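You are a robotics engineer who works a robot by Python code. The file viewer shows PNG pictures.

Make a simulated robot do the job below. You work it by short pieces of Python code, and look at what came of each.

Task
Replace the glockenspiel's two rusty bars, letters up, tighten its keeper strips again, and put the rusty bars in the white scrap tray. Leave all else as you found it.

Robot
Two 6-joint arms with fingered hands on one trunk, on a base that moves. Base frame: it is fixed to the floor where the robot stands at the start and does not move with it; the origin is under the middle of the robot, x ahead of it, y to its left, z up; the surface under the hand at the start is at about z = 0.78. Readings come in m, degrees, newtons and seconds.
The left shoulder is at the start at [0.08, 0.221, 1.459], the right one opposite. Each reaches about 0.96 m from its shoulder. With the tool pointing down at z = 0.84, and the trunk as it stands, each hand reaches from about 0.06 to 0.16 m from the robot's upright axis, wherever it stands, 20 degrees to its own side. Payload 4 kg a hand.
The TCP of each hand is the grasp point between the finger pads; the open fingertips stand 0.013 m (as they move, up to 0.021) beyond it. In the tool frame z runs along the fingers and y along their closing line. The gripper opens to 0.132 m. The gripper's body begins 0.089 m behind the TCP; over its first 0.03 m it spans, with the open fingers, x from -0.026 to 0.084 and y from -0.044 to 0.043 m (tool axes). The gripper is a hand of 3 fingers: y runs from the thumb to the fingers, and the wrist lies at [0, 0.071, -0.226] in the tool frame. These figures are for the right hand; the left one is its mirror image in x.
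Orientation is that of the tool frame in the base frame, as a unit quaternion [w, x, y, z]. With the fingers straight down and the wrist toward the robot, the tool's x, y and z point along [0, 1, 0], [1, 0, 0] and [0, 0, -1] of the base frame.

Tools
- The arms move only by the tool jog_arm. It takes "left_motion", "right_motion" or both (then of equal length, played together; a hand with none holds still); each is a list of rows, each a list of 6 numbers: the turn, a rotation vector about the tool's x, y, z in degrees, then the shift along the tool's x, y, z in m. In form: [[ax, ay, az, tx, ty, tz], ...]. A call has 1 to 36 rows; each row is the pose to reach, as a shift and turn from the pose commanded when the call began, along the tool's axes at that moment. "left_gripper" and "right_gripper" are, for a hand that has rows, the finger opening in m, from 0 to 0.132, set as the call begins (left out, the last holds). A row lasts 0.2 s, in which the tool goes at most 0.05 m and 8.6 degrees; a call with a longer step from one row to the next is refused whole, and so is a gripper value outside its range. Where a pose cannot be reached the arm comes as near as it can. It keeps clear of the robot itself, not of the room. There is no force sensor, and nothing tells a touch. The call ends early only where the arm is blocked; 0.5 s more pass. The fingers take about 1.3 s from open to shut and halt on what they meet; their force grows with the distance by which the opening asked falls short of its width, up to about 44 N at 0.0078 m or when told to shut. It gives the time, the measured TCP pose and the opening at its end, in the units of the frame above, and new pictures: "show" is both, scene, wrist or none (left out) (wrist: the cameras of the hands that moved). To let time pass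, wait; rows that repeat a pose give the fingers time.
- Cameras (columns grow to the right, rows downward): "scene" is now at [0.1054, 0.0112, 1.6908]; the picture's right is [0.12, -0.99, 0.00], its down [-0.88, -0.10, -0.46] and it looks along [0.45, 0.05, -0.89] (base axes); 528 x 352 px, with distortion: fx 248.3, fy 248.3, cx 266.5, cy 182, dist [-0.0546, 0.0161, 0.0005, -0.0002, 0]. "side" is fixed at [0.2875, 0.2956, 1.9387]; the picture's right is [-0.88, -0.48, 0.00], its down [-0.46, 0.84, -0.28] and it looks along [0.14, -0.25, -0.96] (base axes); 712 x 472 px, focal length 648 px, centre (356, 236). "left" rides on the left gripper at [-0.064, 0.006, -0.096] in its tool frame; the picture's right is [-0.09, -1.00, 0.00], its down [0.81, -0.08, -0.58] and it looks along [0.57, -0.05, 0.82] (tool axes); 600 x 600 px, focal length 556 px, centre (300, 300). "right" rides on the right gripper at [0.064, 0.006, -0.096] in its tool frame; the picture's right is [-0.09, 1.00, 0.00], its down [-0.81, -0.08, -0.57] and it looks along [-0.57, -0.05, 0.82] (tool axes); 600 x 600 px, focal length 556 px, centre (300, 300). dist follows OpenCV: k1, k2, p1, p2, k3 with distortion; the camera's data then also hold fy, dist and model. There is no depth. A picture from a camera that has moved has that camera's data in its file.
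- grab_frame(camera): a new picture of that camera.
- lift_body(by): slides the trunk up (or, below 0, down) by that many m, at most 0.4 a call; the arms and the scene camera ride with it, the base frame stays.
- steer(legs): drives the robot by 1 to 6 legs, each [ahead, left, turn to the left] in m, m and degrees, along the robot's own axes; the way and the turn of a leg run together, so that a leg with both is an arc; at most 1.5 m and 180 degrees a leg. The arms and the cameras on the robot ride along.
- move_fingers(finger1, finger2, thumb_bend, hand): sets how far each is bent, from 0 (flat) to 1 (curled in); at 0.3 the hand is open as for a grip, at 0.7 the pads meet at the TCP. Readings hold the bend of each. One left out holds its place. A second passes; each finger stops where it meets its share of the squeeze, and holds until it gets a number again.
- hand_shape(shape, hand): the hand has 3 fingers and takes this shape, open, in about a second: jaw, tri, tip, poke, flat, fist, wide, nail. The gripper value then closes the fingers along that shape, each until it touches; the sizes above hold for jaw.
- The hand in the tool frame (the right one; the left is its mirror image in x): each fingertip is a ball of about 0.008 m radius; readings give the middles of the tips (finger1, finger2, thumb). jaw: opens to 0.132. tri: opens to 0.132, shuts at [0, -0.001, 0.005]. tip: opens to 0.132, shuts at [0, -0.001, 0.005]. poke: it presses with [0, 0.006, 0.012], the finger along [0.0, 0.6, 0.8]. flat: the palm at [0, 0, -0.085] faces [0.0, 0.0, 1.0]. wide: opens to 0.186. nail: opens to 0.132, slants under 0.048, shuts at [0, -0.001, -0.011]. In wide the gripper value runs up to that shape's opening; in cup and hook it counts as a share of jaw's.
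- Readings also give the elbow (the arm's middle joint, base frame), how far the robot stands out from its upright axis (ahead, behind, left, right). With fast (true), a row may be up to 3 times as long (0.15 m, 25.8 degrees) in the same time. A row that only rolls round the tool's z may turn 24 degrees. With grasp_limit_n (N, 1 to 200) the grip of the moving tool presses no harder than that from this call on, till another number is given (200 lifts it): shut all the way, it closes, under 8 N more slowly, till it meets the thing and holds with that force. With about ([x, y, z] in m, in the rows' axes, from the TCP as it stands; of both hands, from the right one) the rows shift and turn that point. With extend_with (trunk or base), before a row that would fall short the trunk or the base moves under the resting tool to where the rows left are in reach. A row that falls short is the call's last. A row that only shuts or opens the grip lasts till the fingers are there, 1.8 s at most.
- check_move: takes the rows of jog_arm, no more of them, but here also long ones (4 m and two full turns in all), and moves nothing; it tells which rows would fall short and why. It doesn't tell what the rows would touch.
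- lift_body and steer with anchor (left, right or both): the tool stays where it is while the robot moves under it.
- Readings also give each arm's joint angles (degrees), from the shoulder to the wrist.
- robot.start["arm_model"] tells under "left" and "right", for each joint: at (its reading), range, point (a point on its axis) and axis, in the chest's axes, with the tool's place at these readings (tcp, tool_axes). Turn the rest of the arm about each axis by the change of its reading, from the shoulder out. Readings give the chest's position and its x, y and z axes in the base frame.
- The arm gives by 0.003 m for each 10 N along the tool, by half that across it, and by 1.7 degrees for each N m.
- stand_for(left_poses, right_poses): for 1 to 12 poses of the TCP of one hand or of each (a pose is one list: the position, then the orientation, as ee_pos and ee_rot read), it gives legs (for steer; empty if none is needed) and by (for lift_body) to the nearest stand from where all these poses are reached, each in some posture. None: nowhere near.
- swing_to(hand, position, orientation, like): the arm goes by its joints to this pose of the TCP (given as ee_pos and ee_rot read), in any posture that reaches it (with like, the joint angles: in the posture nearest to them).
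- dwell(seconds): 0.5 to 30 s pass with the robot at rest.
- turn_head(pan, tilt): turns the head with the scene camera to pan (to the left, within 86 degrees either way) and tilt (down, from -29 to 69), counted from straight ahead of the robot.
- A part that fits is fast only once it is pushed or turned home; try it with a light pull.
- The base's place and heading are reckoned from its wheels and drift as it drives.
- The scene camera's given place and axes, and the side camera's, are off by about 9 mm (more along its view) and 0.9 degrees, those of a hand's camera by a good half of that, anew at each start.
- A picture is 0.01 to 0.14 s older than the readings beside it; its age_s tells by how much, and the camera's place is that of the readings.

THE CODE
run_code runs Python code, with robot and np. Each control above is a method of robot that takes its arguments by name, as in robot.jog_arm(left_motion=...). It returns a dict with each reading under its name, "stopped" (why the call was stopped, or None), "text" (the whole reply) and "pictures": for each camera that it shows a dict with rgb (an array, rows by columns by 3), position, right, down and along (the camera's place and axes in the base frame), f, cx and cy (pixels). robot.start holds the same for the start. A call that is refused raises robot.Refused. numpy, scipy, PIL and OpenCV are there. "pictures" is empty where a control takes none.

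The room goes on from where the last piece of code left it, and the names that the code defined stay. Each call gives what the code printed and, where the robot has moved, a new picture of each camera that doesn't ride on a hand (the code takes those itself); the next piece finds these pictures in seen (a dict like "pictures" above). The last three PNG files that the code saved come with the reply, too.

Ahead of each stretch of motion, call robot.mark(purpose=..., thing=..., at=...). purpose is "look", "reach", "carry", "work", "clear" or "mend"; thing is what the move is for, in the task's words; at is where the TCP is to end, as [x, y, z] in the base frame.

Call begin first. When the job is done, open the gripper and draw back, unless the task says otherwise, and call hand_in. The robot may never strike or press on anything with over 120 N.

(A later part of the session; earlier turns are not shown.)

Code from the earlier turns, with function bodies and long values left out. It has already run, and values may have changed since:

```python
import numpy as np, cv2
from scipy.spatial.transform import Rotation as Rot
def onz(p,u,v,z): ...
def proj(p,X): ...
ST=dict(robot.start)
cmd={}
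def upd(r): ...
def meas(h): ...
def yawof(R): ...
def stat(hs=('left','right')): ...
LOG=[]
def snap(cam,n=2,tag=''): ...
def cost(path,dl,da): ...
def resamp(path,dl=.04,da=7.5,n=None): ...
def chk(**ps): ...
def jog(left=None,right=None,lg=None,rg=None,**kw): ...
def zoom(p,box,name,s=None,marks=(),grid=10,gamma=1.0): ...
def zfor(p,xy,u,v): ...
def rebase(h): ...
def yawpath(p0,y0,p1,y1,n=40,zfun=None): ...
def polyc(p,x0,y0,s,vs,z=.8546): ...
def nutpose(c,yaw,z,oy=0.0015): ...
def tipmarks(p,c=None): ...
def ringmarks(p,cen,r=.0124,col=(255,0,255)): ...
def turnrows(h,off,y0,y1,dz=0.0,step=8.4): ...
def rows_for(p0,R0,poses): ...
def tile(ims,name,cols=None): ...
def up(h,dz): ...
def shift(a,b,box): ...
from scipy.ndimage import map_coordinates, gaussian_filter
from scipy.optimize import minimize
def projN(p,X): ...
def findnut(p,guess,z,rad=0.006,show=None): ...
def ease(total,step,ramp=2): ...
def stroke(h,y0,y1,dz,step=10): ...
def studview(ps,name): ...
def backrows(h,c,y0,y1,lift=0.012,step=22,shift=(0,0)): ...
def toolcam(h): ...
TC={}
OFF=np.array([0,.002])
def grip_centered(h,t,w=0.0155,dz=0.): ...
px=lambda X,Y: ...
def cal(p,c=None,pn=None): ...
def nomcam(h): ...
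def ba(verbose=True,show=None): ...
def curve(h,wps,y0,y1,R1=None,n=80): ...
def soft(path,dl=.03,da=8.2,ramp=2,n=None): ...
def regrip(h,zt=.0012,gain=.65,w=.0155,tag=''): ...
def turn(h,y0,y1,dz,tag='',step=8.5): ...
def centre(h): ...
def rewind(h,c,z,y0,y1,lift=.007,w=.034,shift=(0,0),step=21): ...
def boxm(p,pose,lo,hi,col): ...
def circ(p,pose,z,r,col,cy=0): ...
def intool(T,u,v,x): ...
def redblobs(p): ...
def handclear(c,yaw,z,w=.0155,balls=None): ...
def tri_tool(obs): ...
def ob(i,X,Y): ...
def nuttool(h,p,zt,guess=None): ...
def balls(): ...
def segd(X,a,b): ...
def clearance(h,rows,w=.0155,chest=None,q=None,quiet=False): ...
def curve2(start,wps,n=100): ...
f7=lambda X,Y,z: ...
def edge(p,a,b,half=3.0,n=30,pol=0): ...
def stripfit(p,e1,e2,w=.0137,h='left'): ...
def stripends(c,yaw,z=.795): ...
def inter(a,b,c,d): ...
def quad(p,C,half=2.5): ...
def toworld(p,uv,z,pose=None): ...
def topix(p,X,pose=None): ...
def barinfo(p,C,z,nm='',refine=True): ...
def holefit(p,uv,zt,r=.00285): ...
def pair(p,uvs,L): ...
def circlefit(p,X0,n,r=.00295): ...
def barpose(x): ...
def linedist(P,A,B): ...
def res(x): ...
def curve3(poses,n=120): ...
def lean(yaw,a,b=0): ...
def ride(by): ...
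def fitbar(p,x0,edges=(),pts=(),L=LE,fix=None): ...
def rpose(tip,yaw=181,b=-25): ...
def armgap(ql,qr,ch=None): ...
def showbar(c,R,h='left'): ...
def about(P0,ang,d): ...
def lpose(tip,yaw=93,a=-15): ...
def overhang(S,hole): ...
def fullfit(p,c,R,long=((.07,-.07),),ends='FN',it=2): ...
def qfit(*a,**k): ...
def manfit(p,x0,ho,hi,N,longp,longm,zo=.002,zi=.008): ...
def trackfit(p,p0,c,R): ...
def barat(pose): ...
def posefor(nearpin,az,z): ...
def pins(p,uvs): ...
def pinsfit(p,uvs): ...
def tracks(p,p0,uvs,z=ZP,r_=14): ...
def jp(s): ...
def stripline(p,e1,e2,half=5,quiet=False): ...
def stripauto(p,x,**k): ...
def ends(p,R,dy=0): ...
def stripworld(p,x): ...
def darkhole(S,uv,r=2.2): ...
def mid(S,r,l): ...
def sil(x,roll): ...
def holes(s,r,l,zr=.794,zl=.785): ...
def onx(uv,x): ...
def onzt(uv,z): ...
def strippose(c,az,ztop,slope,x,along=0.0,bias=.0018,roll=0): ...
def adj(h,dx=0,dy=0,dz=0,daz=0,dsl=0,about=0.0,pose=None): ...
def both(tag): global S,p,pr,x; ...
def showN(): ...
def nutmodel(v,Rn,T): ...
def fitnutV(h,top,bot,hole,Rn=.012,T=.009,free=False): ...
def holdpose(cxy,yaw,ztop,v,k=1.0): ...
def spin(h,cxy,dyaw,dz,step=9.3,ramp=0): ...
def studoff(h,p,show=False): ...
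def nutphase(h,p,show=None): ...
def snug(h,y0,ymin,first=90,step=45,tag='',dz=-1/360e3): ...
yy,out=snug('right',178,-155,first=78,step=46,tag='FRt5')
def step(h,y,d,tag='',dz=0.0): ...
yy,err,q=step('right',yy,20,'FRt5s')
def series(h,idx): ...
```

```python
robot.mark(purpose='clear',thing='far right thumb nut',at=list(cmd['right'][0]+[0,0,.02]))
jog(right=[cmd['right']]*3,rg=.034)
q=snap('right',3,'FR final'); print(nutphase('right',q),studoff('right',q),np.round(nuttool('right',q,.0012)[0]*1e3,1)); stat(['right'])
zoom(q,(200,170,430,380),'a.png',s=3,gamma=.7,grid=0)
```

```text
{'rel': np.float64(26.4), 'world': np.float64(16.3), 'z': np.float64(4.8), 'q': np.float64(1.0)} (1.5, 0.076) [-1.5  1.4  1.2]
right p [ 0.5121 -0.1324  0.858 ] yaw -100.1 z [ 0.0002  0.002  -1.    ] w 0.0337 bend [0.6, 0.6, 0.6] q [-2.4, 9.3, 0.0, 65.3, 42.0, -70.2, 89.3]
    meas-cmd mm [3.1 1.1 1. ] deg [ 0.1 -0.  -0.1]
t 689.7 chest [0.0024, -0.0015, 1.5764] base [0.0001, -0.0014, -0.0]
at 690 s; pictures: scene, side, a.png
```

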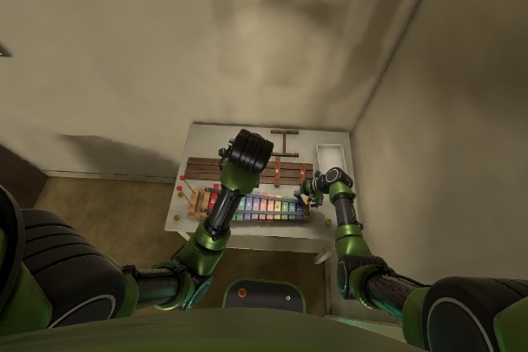

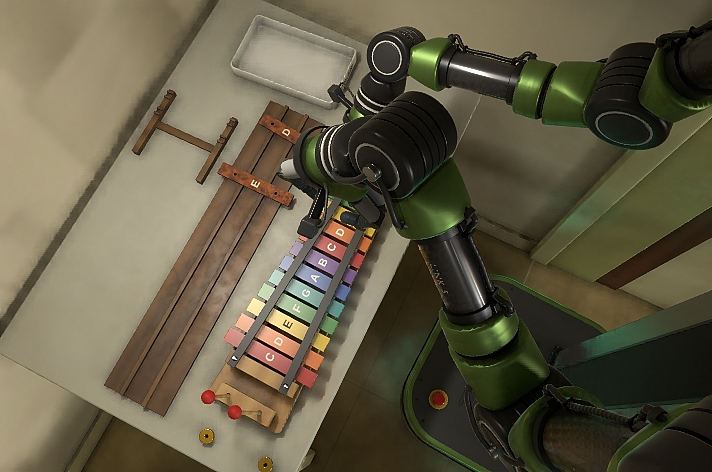

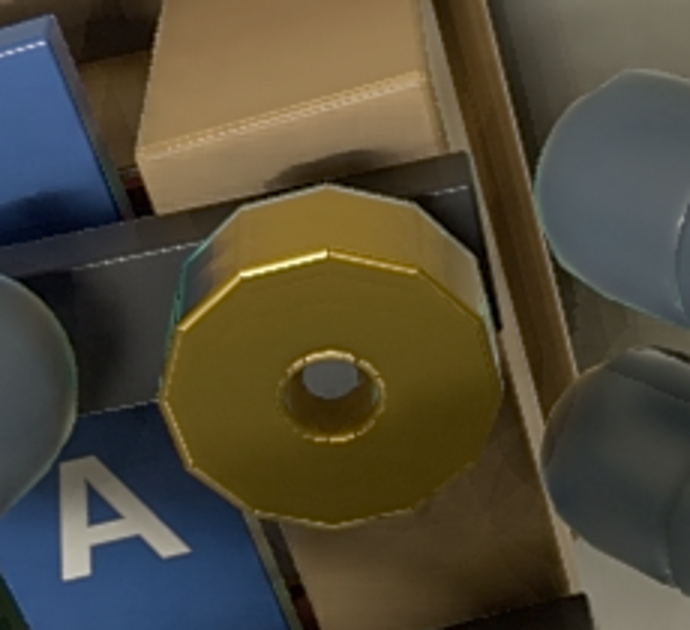

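```python
def borefit(h,p,show=None):
    """depth of the stud's flat top under the nut's top face, mm"""
    c=TC[h]; t,uv,s_=nuttool(h,p,.0012); im=p['rgb'].astype(float); G=gaussian_filter(im,(.5,.5,0)); I=np.log(G+12)
    n=nutphase(h,p); zt=n['z']*1e-3
    k=np.linspace(0,2*np.pi,72,endpoint=False); U=np.c_[np.cos(k),np.sin(k),0*k]
    def samp(J,P): return np.stack([map_coordinates(J[...,i],P.T[::-1],order=1) for i in range(J.shape[2])],1)
    def f(u):
        X=onz(c,*(uv+u[:2]),zt); e=0
        for r in(RB,RB+.00055):
            e+=np.sqrt(np.linalg.norm(samp(I,projN(c,X+U*(r-.00015)))-samp(I,projN(c,X+U*(r+.00015))),axis=1)).mean()
        return -e
    s=minimize(f,[0,0],method='Nelder-Mead',options=dict(initial_simplex=[[0,0],[.6,0],[0,.6]],xatol=.01,fatol=1e-5)); X=onz(c,*(uv+s.x),zt)
    sx=1 if h=='right' else -1; th=np.radians(np.linspace(135,225,19)); V=np.c_[sx*np.cos(th),np.sin(th),0*th]; B=G[...,2:3]
    ds=np.arange(.001,.0105,.00002); sc=[]
    for d in ds:
        Y=X+[0,0,d]; sc.append((samp(B,projN(c,Y+V*.00195))-samp(B,projN(c,Y+V*.00235))).mean())
    d=ds[np.argmax(gaussian_filter(np.array(sc),4))]
    if show is not None:
        u0,v0=proj(c,X); show.append(zoom(p,(u0-24,v0-22,u0+24,v0+22),None,s=6,gamma=.7,grid=0,marks=list(projN(c,X+U[::6]*RB))+list(projN(c,X+[0,0,d]+V[::3]*.00215))))
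    return round(d*1e3,2)
RB=.0034; sh=[]
ia=[i for i,q in enumerate(LOG) if q['tag'] in('FRt2a','FRt3a','FRt4a','FRt5a','FR final')]
for i in[39,43,46,49,52]+ia: print(i,LOG[i]['tag'],borefit('right',LOG[i],sh),nutphase('right',LOG[i])['world'])
tile(sh,'a.png',5)
```

```text
39 FR1a 3.24 1.8
43 FR2a 4.08 20.2
46 FR3a 4.94 9.9
49 FR4a 5.86 26.4
52 FR5a 6.86 28.1
326 FRt2a 6.8 0.2
329 FRt3a 5.86 13.2
332 FRt4a 4.86 28.2
335 FRt5a 4.06 12.2
343 FR final 2.58 16.3
at 690 s; pictures: a.png
```

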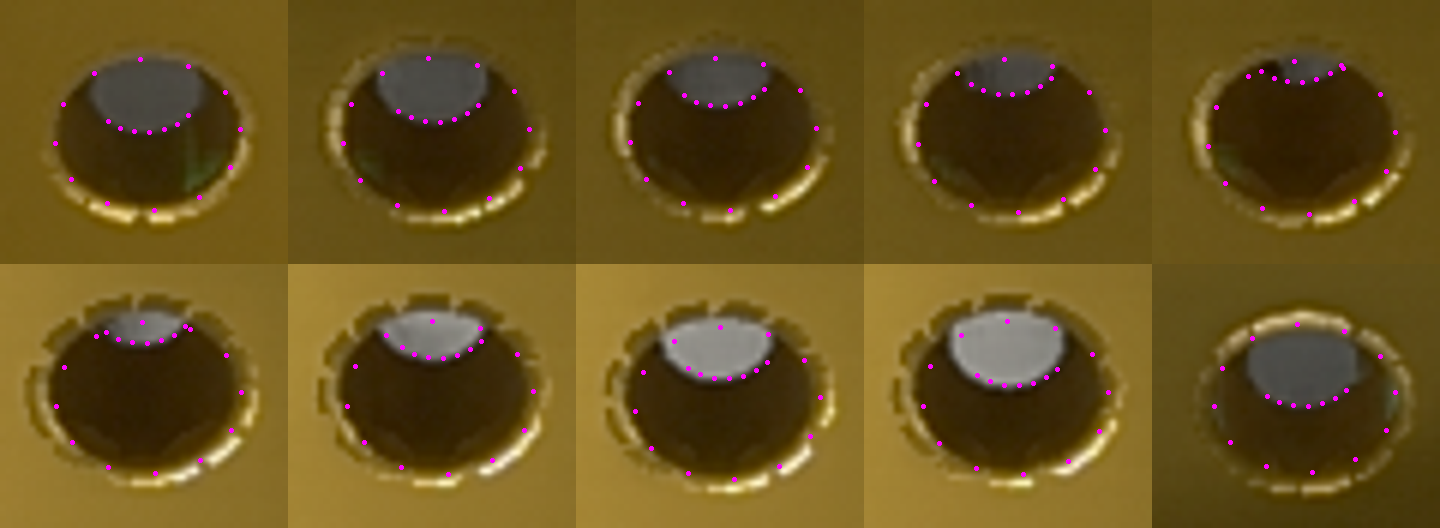

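```python
def greyh(h,p):
    t,uv,s_=nuttool(h,p,.0012); im=p['rgb'].astype(float)
    x0,y0=int(uv[0])-20,int(uv[1])-24; B=im[y0:y0+40,x0:x0+40,2]; Rr=im[y0:y0+40,x0:x0+40,0]
    m=(B/(Rr+3)>.7)&(B>25); yy_,xx_=np.mgrid[:40,:40]; m&=((xx_-20)**2/15**2+(yy_-22)**2/16**2<1)
    n,l,st,ce=cv2.connectedComponentsWithStats(m.astype(np.uint8))
    if n<2: return None
    k=1+np.argmax(st[1:,4]); cx,cy=ce[k]; top=np.median(B[l==k])
    hs=[]
    for du in(-3,-2,-1,0,1,2,3):
        vs=np.arange(-14,14,.05); f=map_coordinates(B,[cy+vs,cx+du+.06*-vs*(1 if h=='left' else -1)],order=1,mode='nearest'); i0=len(vs)//2; e=[]
        for sg in(-1,1):
            j=i0
            while 0<j<len(vs)-1 and f[j]>.6*top: j+=sg
            bg=f[np.clip(j+sg*np.arange(25,45),0,len(vs)-1)].min(); j=i0
            while 0<j<len(vs)-1 and f[j]>(top+bg)/2: j+=sg
            e.append(vs[j])
        hs.append(e[1]-e[0])
    return round(float(np.mean(hs)),2),int(st[k,4])
ib=[i for i,q in enumerate(LOG) if q['tag'][:3]=='FRt' and q['tag'][-1] in 'bcs1']
for i in[39,41,42,43,45,46,48,49,51,52]+ia+ib: print(i,LOG[i]['tag'],'yaw %.0f'%yawof(LOG[i]['cmd'][1]),greyh('right',LOG[i]))
```

```text
39 FR1a yaw -20 (13.42, 133)
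41 FR1b yaw -20 (13.66, 144)
42 FR1c yaw -180 (12.14, 176)
43 FR2a yaw -155 (11.79, 141)
45 FR2c yaw -180 (9.57, 136)
46 FR3a yaw -155 (9.54, 80)
48 FR3c yaw -180 (7.34, 87)
49 FR4a yaw -155 (7.35, 36)
51 FR4c yaw -180 (5.33, 44)
52 FR5a yaw -155 (4.61, 8)
326 FRt2a yaw 178 (5.26, 45)
329 FRt3a yaw 178 (8.04, 100)
332 FRt4a yaw 178 (10.09, 143)
335 FRt5a yaw 178 (12.5, 191)
343 FR final yaw -100 (13.17, 159)
327 FRt2b yaw 178 (5.59, 45)
328 FRt2c yaw -155 (7.58, 58)
330 FRt3b yaw 178 (7.8, 97)
331 FRt3c yaw -155 (9.74, 96)
333 FRt4b yaw 178 (10.07, 146)
334 FRt4c yaw -155 (12.04, 140)
336 FRt5b yaw 178 (12.23, 185)
337 FRt5s1 yaw 100 (12.4, 206)
338 FRt5s yaw 55 None
339 FRt5s yaw 10 (13.82, 108)
340 FRt5s yaw -35 (13.82, 36)
341 FRt5s yaw -80 (14.25, 153)
342 FRt5s yaw -100 (10.08, 104)
at 690 s; pictures: none, as the robot has not moved
```

```python
c0=np.array([.4541,-.2406]); P0=centre('right')
robot.mark(purpose='reach',thing='near right thumb nut',at=[.4525,-.2412,.7948])
def wp(c,yaw,z): return [*nutpose(np.array(c),yaw,z,OFF[1])[0],yaw]
path=curve2(wp(P0[:2],-100,P0[2]),[wp(P0[:2],-92,.874),wp([.498,-.17],-55,.884),wp([.468,-.228],-10,.862),wp(c0,15,.828),wp(c0,20,.814)])
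rows=soft(path,dl=.025,da=8.3,ramp=2); print(len(rows)); r=chk(right=rows+[nutpose(c0,20,.7948,OFF[1])])
jog(right=rows)
pa=snap('right',2,'NR over'); t,uv,sc_=nuttool('right',pa,meas('right')[0][2]-.7932); print(t,uv,sc_); stat(['right'])
zoom(pa,(150,100,450,400),'a.png',gamma=.7,marks=[uv],grid=20)
```

```text
17
every row is in reach
right fingertips at the last pose, as now bent (base frame): [[0.473, -0.221, 0.79], [0.481, -0.243, 0.79], [0.429, -0.249, 0.791]]
[-0.0007 -0.      0.0212] [302.9075 252.062 ] 0.952866914718778
right p [ 0.4536 -0.2402  0.8144] yaw 20.0 z [-0.0049  0.0034 -1.    ] w 0.0349 bend [0.6, 0.6, 0.6] q [-0.5, 18.2, 0.0, 44.5, -12.4, -101.0, -17.6]
    meas-cmd mm [1.4 1.1 0.4] deg [ 0.2  0.3 -0. ]
t 693.7 chest [0.0029, -0.0015, 1.5763] base [0.0001, -0.0014, -0.0]
at 694 s; pictures: scene, side, a.png
```

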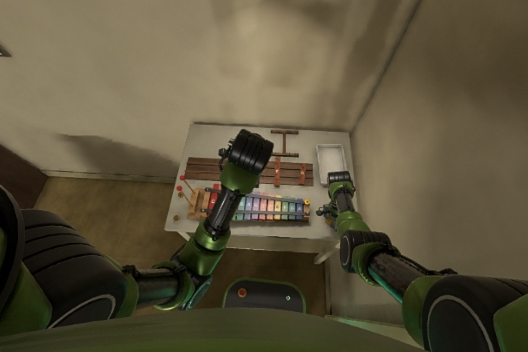

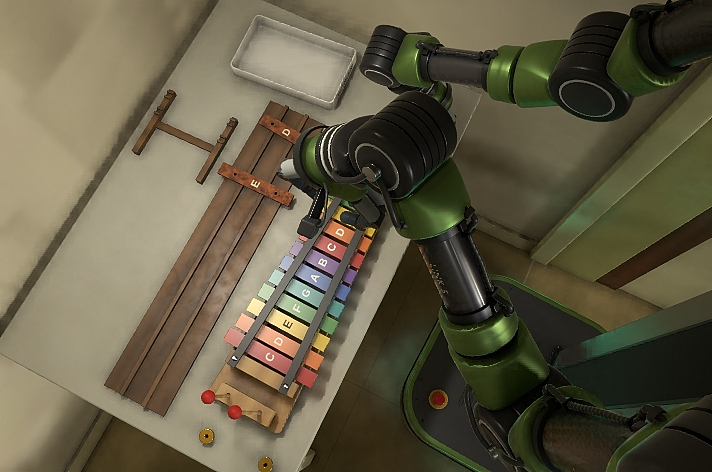

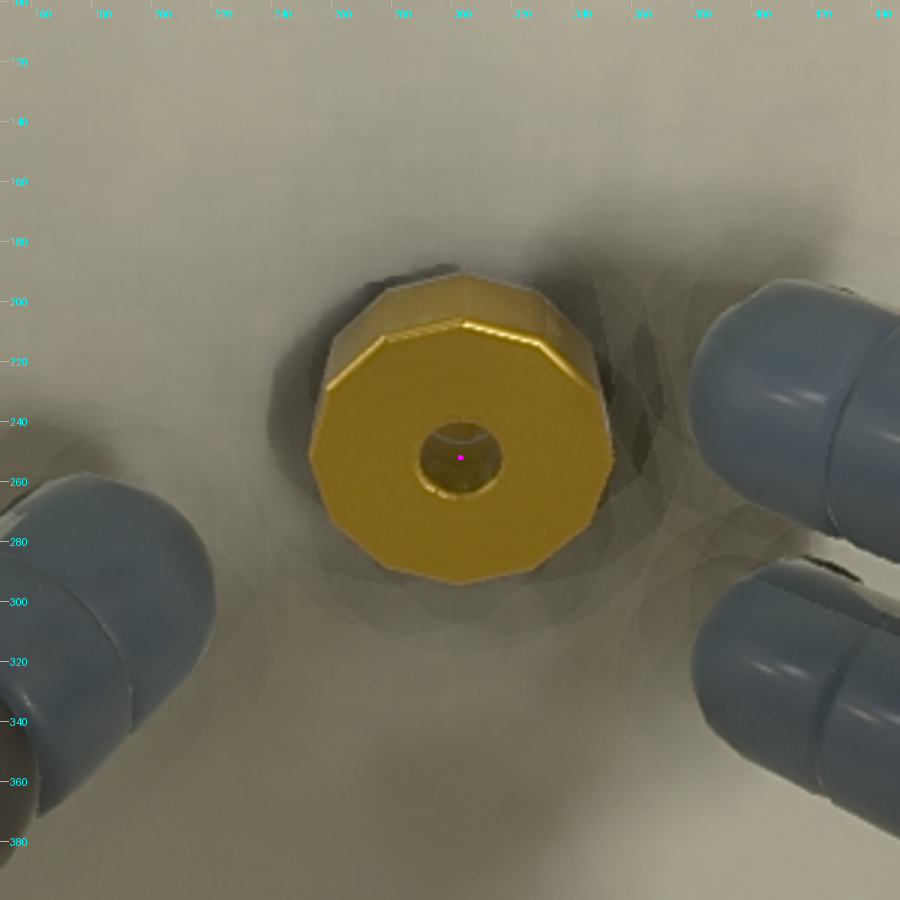

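```python
pp,R=cmd['right']; c0=(pp+R@[t[0],t[1],0])[:2]
jog(right=[nutpose(c0,20,z,OFF[1]) for z in(.81,.804,.799,.796,.7948)])
pa,pb=regrip('right',zt=.0015,gain=.8,w=.0155,tag='NRpick'); print(np.round(pb['tips']*1e3,1).tolist())
assert .016<ST['right_grip_width']<.022
cNR=np.array([.4615,-.1365]); P0=centre('right')
robot.mark(purpose='carry',thing='near right thumb nut',at=[.4632,-.1375,.861])
path=curve2(wp(P0[:2],20,P0[2]),[wp(P0[:2],24,.815),wp([.455,-.225],62,.862),wp([.459,-.18],108,.884),wp([.461,-.145],142,.885),wp(cNR,150,.881)])
rows=soft(path,dl=.022,da=8.3,ramp=2); print(len(rows))
jog(right=rows)
pa=snap('right',3,'NR hover'); stat(['right']); print(np.round(pa['tips']*1e3,1).tolist()); print(nuttool('right',pa,.0012))
zoom(pa,(230,170,400,350),'a.png',gamma=.7,grid=10)
```

```text
NRpick seen [0.6 2.4] -> held [-0.7  2.6] w 0.0188 centre [ 0.4526 -0.2414  0.7948]
[[12.3, 16.0, 4.3], [-12.5, 15.1, 5.0], [-0.1, -15.1, 1.9]]
19
right p [ 0.4633 -0.1378  0.8818] yaw 149.9 z [ 0.0045  0.0003 -1.    ] w 0.0169 bend [0.66, 0.66, 0.65] q [-20.4, -4.3, 0.0, 85.2, -35.8, -58.0, -116.3]
    meas-cmd mm [ 0.1 -0.3  0.8] deg [ 0.  -0.3 -0.1]
t 701.1 chest [0.0021, -0.0015, 1.5767] base [0.0001, -0.0014, -0.0]
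[[12.1, 15.8, 3.9], [-12.2, 14.5, 3.9], [0.1, -15.9, 4.3]]
(array([-0.0002,  0.0017,  0.0012]), array([310.9817, 296.0146]), np.float64(0.9810436556133508))
at 701 s; pictures: scene, side, a.png
```

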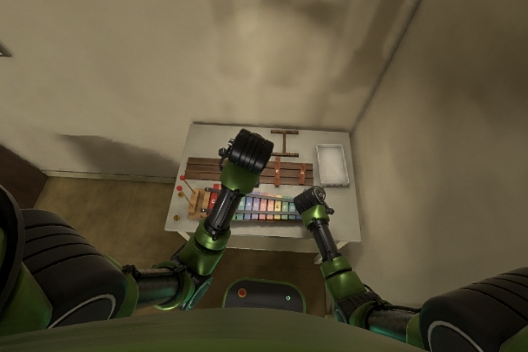

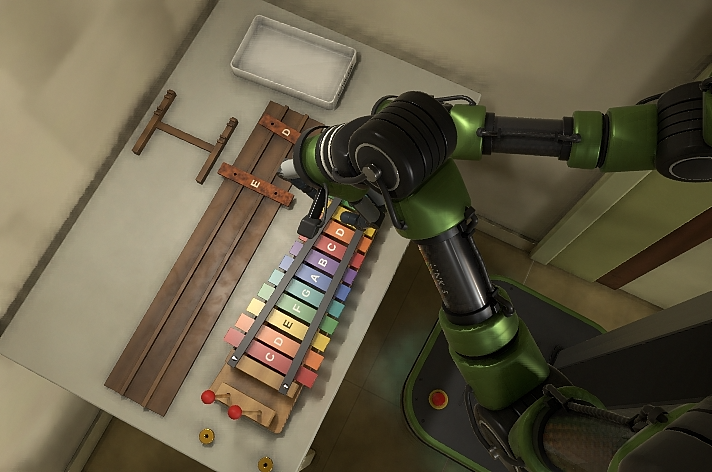

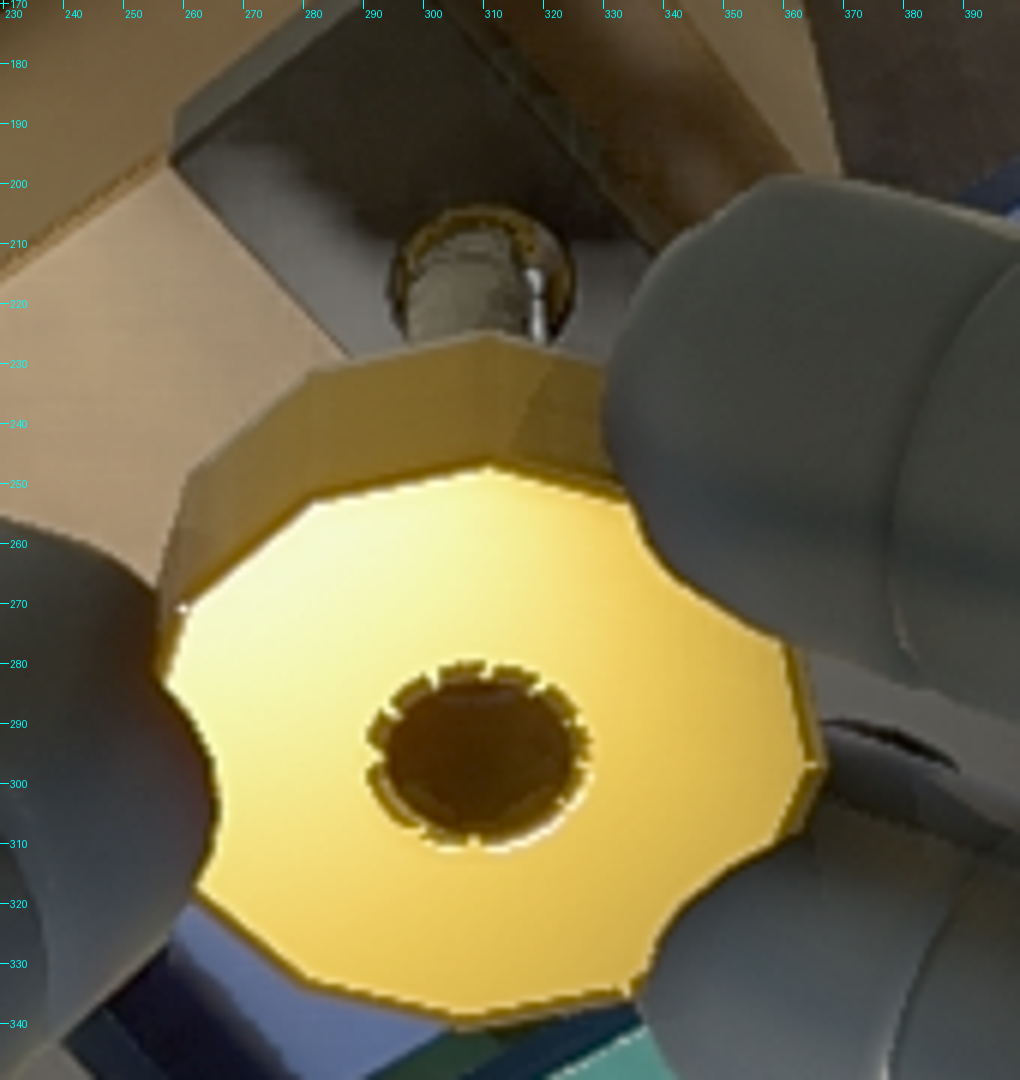

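```python
top=[(311,245),(280.7,251),(257.7,270),(367.5,297),(335,336.5),(307.5,341),(279.7,334.7)]; bot=[(311,224.3),(281,231),(260.3,249)]
v=fitnutV('right',top,bot,(309.5,295.6),Rn=.0125,T=.0094)
zt=meas('right')[0][2]-.8445
st_=onz(TC['right'],308.6,218.5,zt); hl=onz(TC['right'],309.8,216.5,zt); print('stud',np.round(st_*1e3,1),'hole',np.round(hl*1e3,1))
pp,R=cmd['right']; stud=(pp+R@st_)[:2]; print(stud)
```

```text
nut top [0.09 1.34 0.44] tilt [ 0.2 -0.4] T 9.4 rms 0.42
stud [ 0.1  1.7 37.3] hole [ 0.7  2.  37.3]
[ 0.4617 -0.1368]
at 701 s; pictures: none, as the robot has not moved
```

```python
vv=v.copy(); vv[3:5]=0
jog(right=[holdpose(stud,150,z,vv) for z in(.876,.872,.869,.866,.8635,.8615,.8603)])
pb=snap('right',2,'NR on'); stat(['right']); zon=meas('right')[0][2]; print(nutphase('right',pb))
assert zon<.8640
robot.mark(purpose='work',thing='near right thumb nut',at=[float(stud[0]),float(stud[1]),.8577])
jog(right=spin('right',stud,-300,-.0006,step=8.5))
pc=snap('right',2,'NRt1c'); stat(['right']); print(nutphase('right',pc),greyh('right',pc),studoff('right',pc))
tile([zoom(q,(230,170,400,350),None,s=4,gamma=.7,grid=20) for q in(pb,pc)],'a.png')
```

```text
right p [ 0.4642 -0.1362  0.8623] yaw 149.9 z [ 0.0025  0.0037 -1.    ] w 0.0174 bend [0.66, 0.66, 0.65] q [-20.4, -3.2, 0.0, 80.6, -37.0, -55.3, -113.9]
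    meas-cmd mm [1.3 1.2 1.6] deg [ 0.2 -0.1 -0.1]
t 703.0 chest [0.0016, -0.0017, 1.5767] base [0.0001, -0.0014, -0.0]
{'rel': np.float64(22.6), 'world': np.float64(22.5), 'z': np.float64(3.1), 'q': np.float64(1.14)}
right p [ 0.4646 -0.1345  0.8606] yaw -149.9 z [-0.0032  0.0065 -1.    ] w 0.0184 bend [0.66, 0.67, 0.65] q [-8.7, -5.6, 0.0, 82.8, 21.2, -41.2, 147.3]
    meas-cmd mm [1.8 1.5 0.5] deg [0.4 0.2 0.1]
t 710.7 chest [0.0017, -0.0013, 1.5767] base [0.0001, -0.0014, -0.0]
{'rel': np.float64(25.8), 'world': np.float64(25.9), 'z': np.float64(1.7), 'q': np.float64(0.8)} None (-12.8, 0.033)
at 711 s; pictures: scene, side, a.png
```

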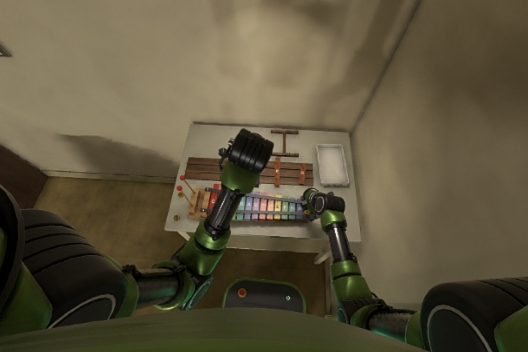

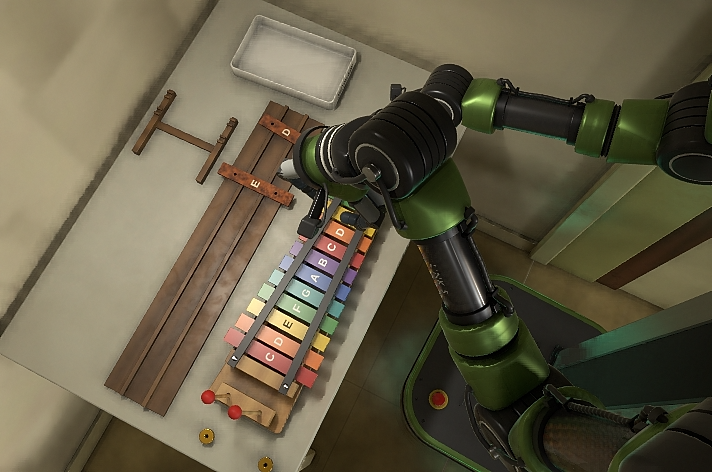

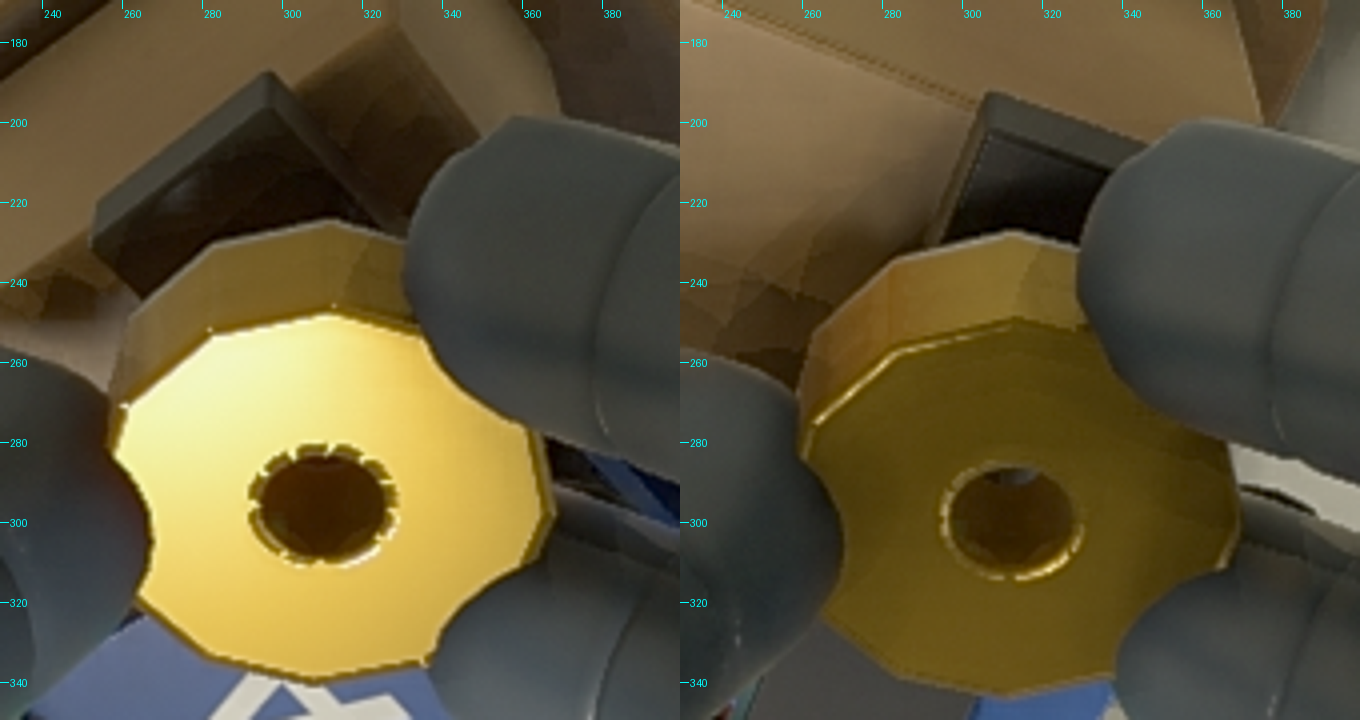

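```python
cc=stud.copy(); pics=[]
for k,z in((2,.8604),(3,.8596),(4,.8588)):
    rewind('right',cc,z,-150,150,lift=.012,w=.034)
    a_,b_=regrip('right',tag='NRt%d'%k); cc=centre('right')[:2]
    c_=turn('right',150,-150,-.0008,tag='NRt%d'%k); print(greyh('right',a_),greyh('right',b_),greyh('right',c_),nutphase('right',b_)['world'],nutphase('right',c_)['world']); pics+=[b_,c_]
    if np.linalg.norm(nuttool('right',c_,.0012)[0][:2]-OFF)>.003: break
stat(['right'])
tile([zoom(q,(230,190,400,360),None,s=3,gamma=.7,grid=20) for q in pics],'a.png',3)
```

```text
NRt2 seen [0.3 3.3] -> held [-2.1  2. ] w 0.0182 centre [ 0.4609 -0.1365  0.8604]
NRt2 turned -300 held [-1.8  1.6] tips y [ 13.9  15.4 -16. ] t 725.7
(5.21, 55) (3.84, 37) None 19.2 16.0
NRt3 seen [0.2 1.7] -> held [-0.6  2.2] w 0.0192 centre [ 0.461  -0.1367  0.8596]
NRt3 turned -300 held [-1.3  1.8] tips y [ 15.   16.4 -15.6] t 740.8
(7.96, 117) (7.71, 115) None 16.2 3.6
NRt4 seen [-0.5  3. ] -> held [-1.6  1.7] w 0.0199 centre [ 0.4606 -0.1361  0.8588]
NRt4 turned -300 held [-1.1  1.5] tips y [ 15.7  14.  -16.1] t 755.5
(9.53, 157) (9.59, 155) (7.31, 7) 2.5 27.8
right p [ 0.4632 -0.1345  0.8584] yaw -149.7 z [-0.0015  0.0055 -1.    ] w 0.0187 bend [0.66, 0.67, 0.64] q [-8.9, -5.7, 0.0, 82.5, 21.4, -40.7, 146.9]
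    meas-cmd mm [0.9 0.6 0.4] deg [0.3 0.1 0.3]
t 755.5 chest [0.003, 0.0005, 1.5772] base [0.0001, -0.0014, -0.0]
at 756 s; pictures: scene, side, a.png
```

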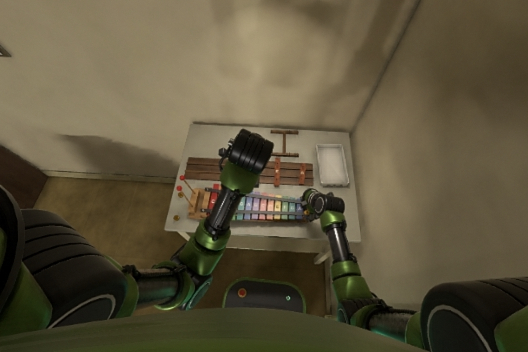

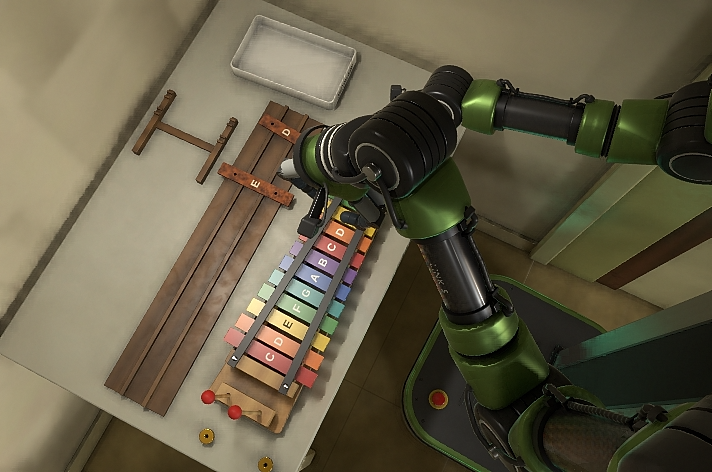

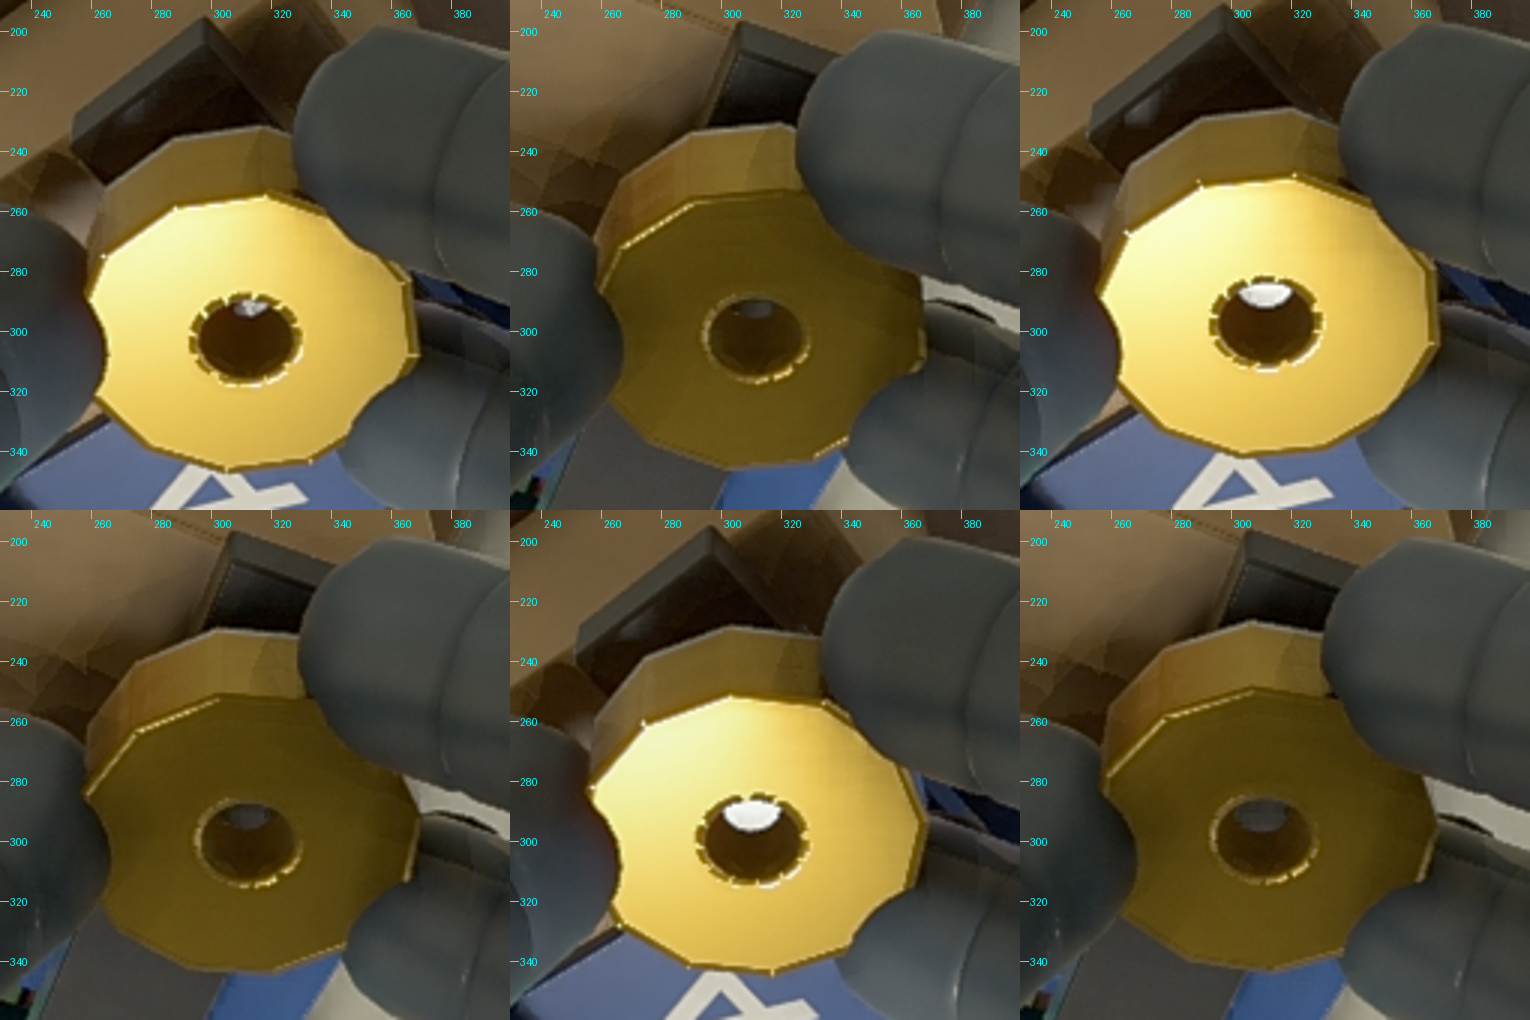

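```python
rewind('right',cc,.858,-150,150,lift=.012,w=.034)
a_,b_=regrip('right',w=.0147,tag='NRt5'); cc=centre('right')[:2]; print(greyh('right',a_),greyh('right',b_),nutphase('right',b_))
out=[b_]
yy,err,q=step('right',150,170,'NRt5s',dz=-.0005); out.append(q); print(greyh('right',q))
for d in(45,45,40):
    yy,err,q=step('right',yy,d,'NRt5s',dz=-.0001); out.append(q); print(greyh('right',q))
    if err>7 or np.linalg.norm(nuttool('right',q,.0012)[0][:2]-OFF)>.003: break
tile([zoom(q,(200,170,430,380),None,s=2,gamma=.7,grid=0) for q in out],'a.png',3)
```

```text
NRt5 seen [-1.   1.6] -> held [-1.7  1.7] w 0.0195 centre [ 0.4611 -0.1357  0.858 ]
(11.64, 202) (11.84, 201) {'rel': np.float64(29.4), 'world': np.float64(29.4), 'z': np.float64(4.0), 'q': np.float64(1.15)}
yaw -20 hand 170 nut moved mod30 2.7 (free 20.0) world 26.7 z 0.7 q 0.95 (-1.5, 0.075) lag 0.0 w 0.02 [[12, 12, 5], [-12, 15, 4], [0, -16, 2]] [-2.6  1.3]
(12.98, 118)
yaw -65 hand 45 nut moved mod30 12.8 (free 15.0) world 13.9 z 1.7 q 0.98 (0.0, 0.069) lag -0.0 w 0.0198 [[12, 12, 5], [-12, 15, 4], [-1, -15, 2]] [-2.2  1.6]
(13.58, 54)
yaw -110 hand 45 nut moved mod30 15.5 (free 15.0) world 28.4 z 0.5 q 1.08 (0.8, 0.071) lag -0.0 w 0.0193 [[12, 12, 5], [-12, 15, 4], [-1, -15, 2]] [-1.9  1.6]
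(12.36, 147)
yaw -150 hand 40 nut moved mod30 8.6 (free 10.0) world 19.8 z 2.8 q 0.81 (-1.0, 0.055) lag 0.3 w 0.019 [[12, 12, 5], [-12, 15, 4], [-1, -15, 2]] [-2.   1.7]
(10.74, 19)
at 773 s; pictures: scene, side, a.png
```

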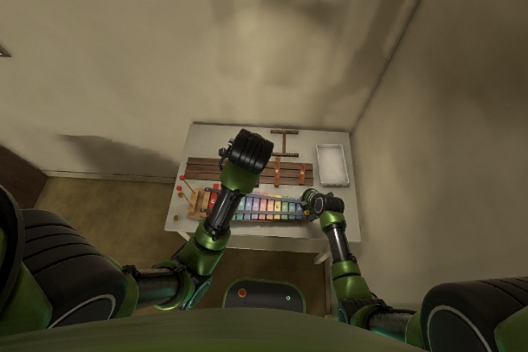

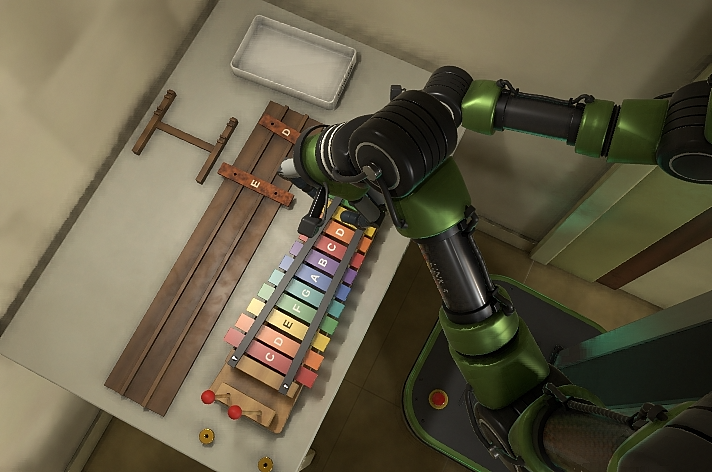

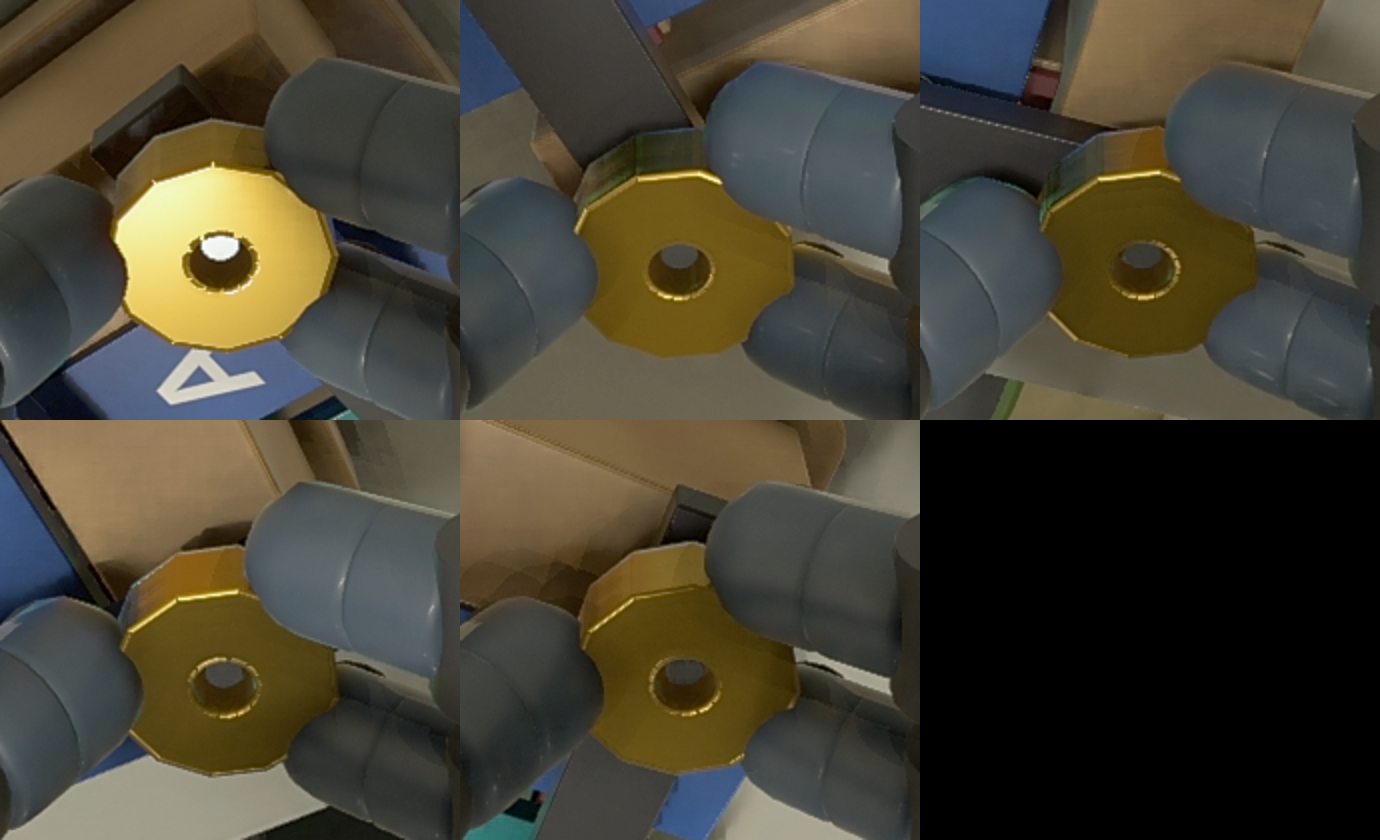

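```python
rewind('right',cc,.8575,-150,65,lift=.012,w=.034)
a_,b_=regrip('right',w=.0147,tag='NRt6'); cc=centre('right')[:2]; print(greyh('right',a_),greyh('right',b_),nutphase('right',b_))
out=[b_]; yy=65
for i,d in enumerate((40,20,20,20,20,20,20)):
    yy,err,q=step('right',yy,d,'NRt6s',dz=-.00005); out.append(q)
    if (i>0 and err>7) or np.linalg.norm(nuttool('right',q,.0012)[0][:2]-OFF)>.0035: break
tile([zoom(q,(200,170,430,380),None,s=2,gamma=.7,grid=0) for q in out],'a.png',4)
```

```text
NRt6 seen [-0.5 -0.4] -> held [-1.2  2.1] w 0.0194 centre [ 0.4608 -0.1372  0.8575]
(13.32, 176) (13.58, 184) {'rel': np.float64(14.9), 'world': np.float64(20.0), 'z': np.float64(-0.2), 'q': np.float64(0.79)}
yaw 25 hand 40 nut moved mod30 4.0 (free 10.0) world 16.0 z 0.2 q 0.89 (0.5, 0.055) lag 0.7 w 0.0194 [[11, 16, 3], [-12, 15, 5], [0, -15, 1]] [-1.   2.1]
yaw 5 hand 20 nut moved mod30 13.9 (free 20.0) world 2.1 z 1.2 q 0.89 (0.2, 0.069) lag 0.8 w 0.0191 [[12, 14, 5], [-13, 16, 5], [0, -16, 3]] [-1.9  2.2]
yaw -15 hand 20 nut moved mod30 0.0 (free 20.0) world 2.1 z 2.4 q 0.84 (-0.2, 0.072) lag 0.5 w 0.0176 [[13, 10, 3], [-11, 17, 5], [0, -16, 3]] [-4.4  1. ]
at 783 s; pictures: scene, side, a.png
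```

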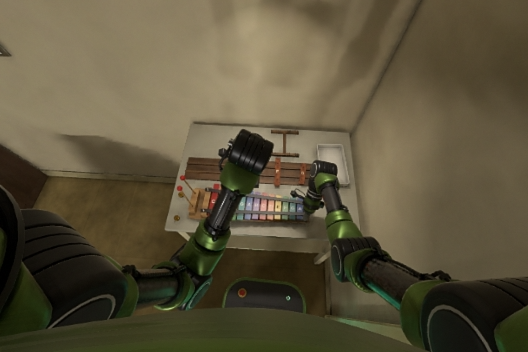

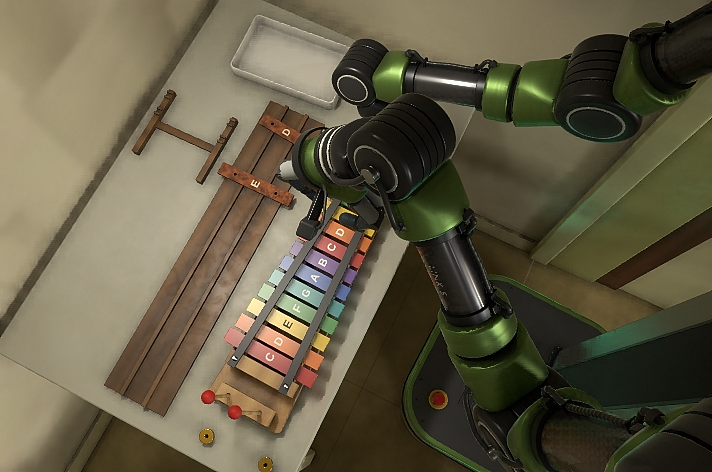

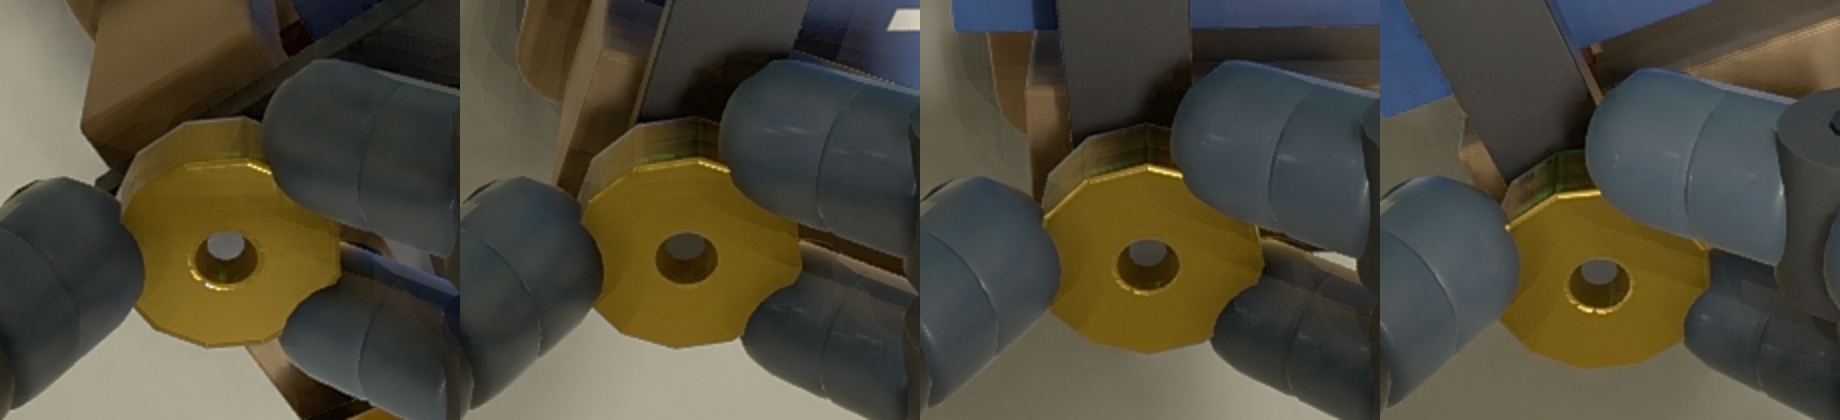

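```python
robot.mark(purpose='clear',thing='near right thumb nut',at=list(cmd['right'][0]+[0,0,.015]))
jog(right=[cmd['right']]*2,rg=.029)
q=snap('right',3,'NR final'); print(nutphase('right',q),studoff('right',q),greyh('right',q),np.round(nuttool('right',q,.0012)[0]*1e3,1)); stat(['right'])
for i,q_ in enumerate(LOG):
    if q_['cam']=='right' and (q_['tag'] in('FR on','FR t1','FRt2a') or q_['tag'][:3]=='NRt' or q_['tag']=='NR on' or i in(8,9,10,12,14,15,16,17,19,20,21,23,25,26,27,28)):
        print(i,q_['tag'],'yaw %.0f'%yawof(q_['cmd'][1]),nutphase('right',q_)['world'],greyh('right',q_))
def bore(h,q,s=7):
    u0,v0=nuttool(h,q,.0012)[1]; return zoom(q,(u0-24,v0-22,u0+24,v0+22),None,s=s,gamma=.6,grid=0)
iF=[i for i,q_ in enumerate(LOG) if q_['tag']=='FR final'][0]
tile([bore('right',q_) for q_ in(LOG[39],LOG[8],LOG[iF],q)],'a.png')
```

```text
{'rel': np.float64(17.7), 'world': np.float64(2.8), 'z': np.float64(2.8), 'q': np.float64(0.91)} (0.8, 0.07) (14.64, 154) [0.7 1.2 1.2]
right p [ 0.4611 -0.1369  0.8588] yaw -15.0 z [-0.0024  0.0032 -1.    ] w 0.0267 bend [0.66, 0.61, 0.62] q [-8.4, 15.4, 0.0, 57.0, 15.8, -109.2, 23.5]
    meas-cmd mm [ 2.3 -0.2  1.4] deg [0.2 0.1 0. ]
t 784.5 chest [0.0027, -0.0012, 1.5766] base [0.0001, -0.0014, -0.0]
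8 R3 yaw -150 0.6 (13.46, 111)
9 R4 yaw -150 4.0 (13.66, 125)
10 R5 yaw -80 14.9 (14.41, 135)
12 R6 yaw 150 5.1 (10.93, 186)
14 R7 yaw 150 5.5 (11.24, 186)
15 R8 yaw -150 4.3 (7.26, 15)
16 R9 yaw -150 4.6 None
17 R10 yaw 150 25.7 (10.39, 176)
19 s3a yaw -150 26.5 (5.37, 4)
20 s3b yaw -150 26.4 None
21 s3c yaw 150 11.1 (9.42, 166)
23 s3d yaw 150 11.0 (9.06, 159)
25 s4a yaw -150 29.2 None
26 s4a2 yaw -150 29.3 None
27 s4b yaw -150 29.1 None
28 s4c yaw 150 22.0 (5.1, 47)
324 FR on yaw 178 27.9 None
325 FR t1 yaw -155 0.1 None
326 FRt2a yaw 178 0.2 (5.26, 45)
348 NR on yaw 150 22.5 None
349 NRt1c yaw -150 25.9 None
350 NRt2a yaw 150 24.2 (5.21, 55)
351 NRt2b yaw 150 19.2 (3.84, 37)
352 NRt2c yaw -150 16.0 None
353 NRt3a yaw 150 15.7 (7.96, 117)
354 NRt3b yaw 150 16.2 (7.71, 115)
355 NRt3c yaw -150 3.6 None
356 NRt4a yaw 150 5.1 (9.53, 157)
357 NRt4b yaw 150 2.5 (9.59, 155)
358 NRt4c yaw -150 27.8 (7.31, 7)
359 NRt5a yaw 150 29.1 (11.64, 202)
360 NRt5b yaw 150 29.4 (11.84, 201)
361 NRt5s yaw -20 26.7 (12.98, 118)
362 NRt5s yaw -65 13.9 (13.58, 54)
363 NRt5s yaw -110 28.4 (12.36, 147)
364 NRt5s yaw -150 19.8 (10.74, 19)
365 NRt6a yaw 65 20.4 (13.32, 176)
366 NRt6b yaw 65 20.0 (13.58, 184)
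367 NRt6s yaw 25 16.0 None
368 NRt6s yaw 5 2.1 (12.14, 17)
369 NRt6s yaw -15 2.1 (13.51, 117)
at 784 s; pictures: scene, side, a.png
```

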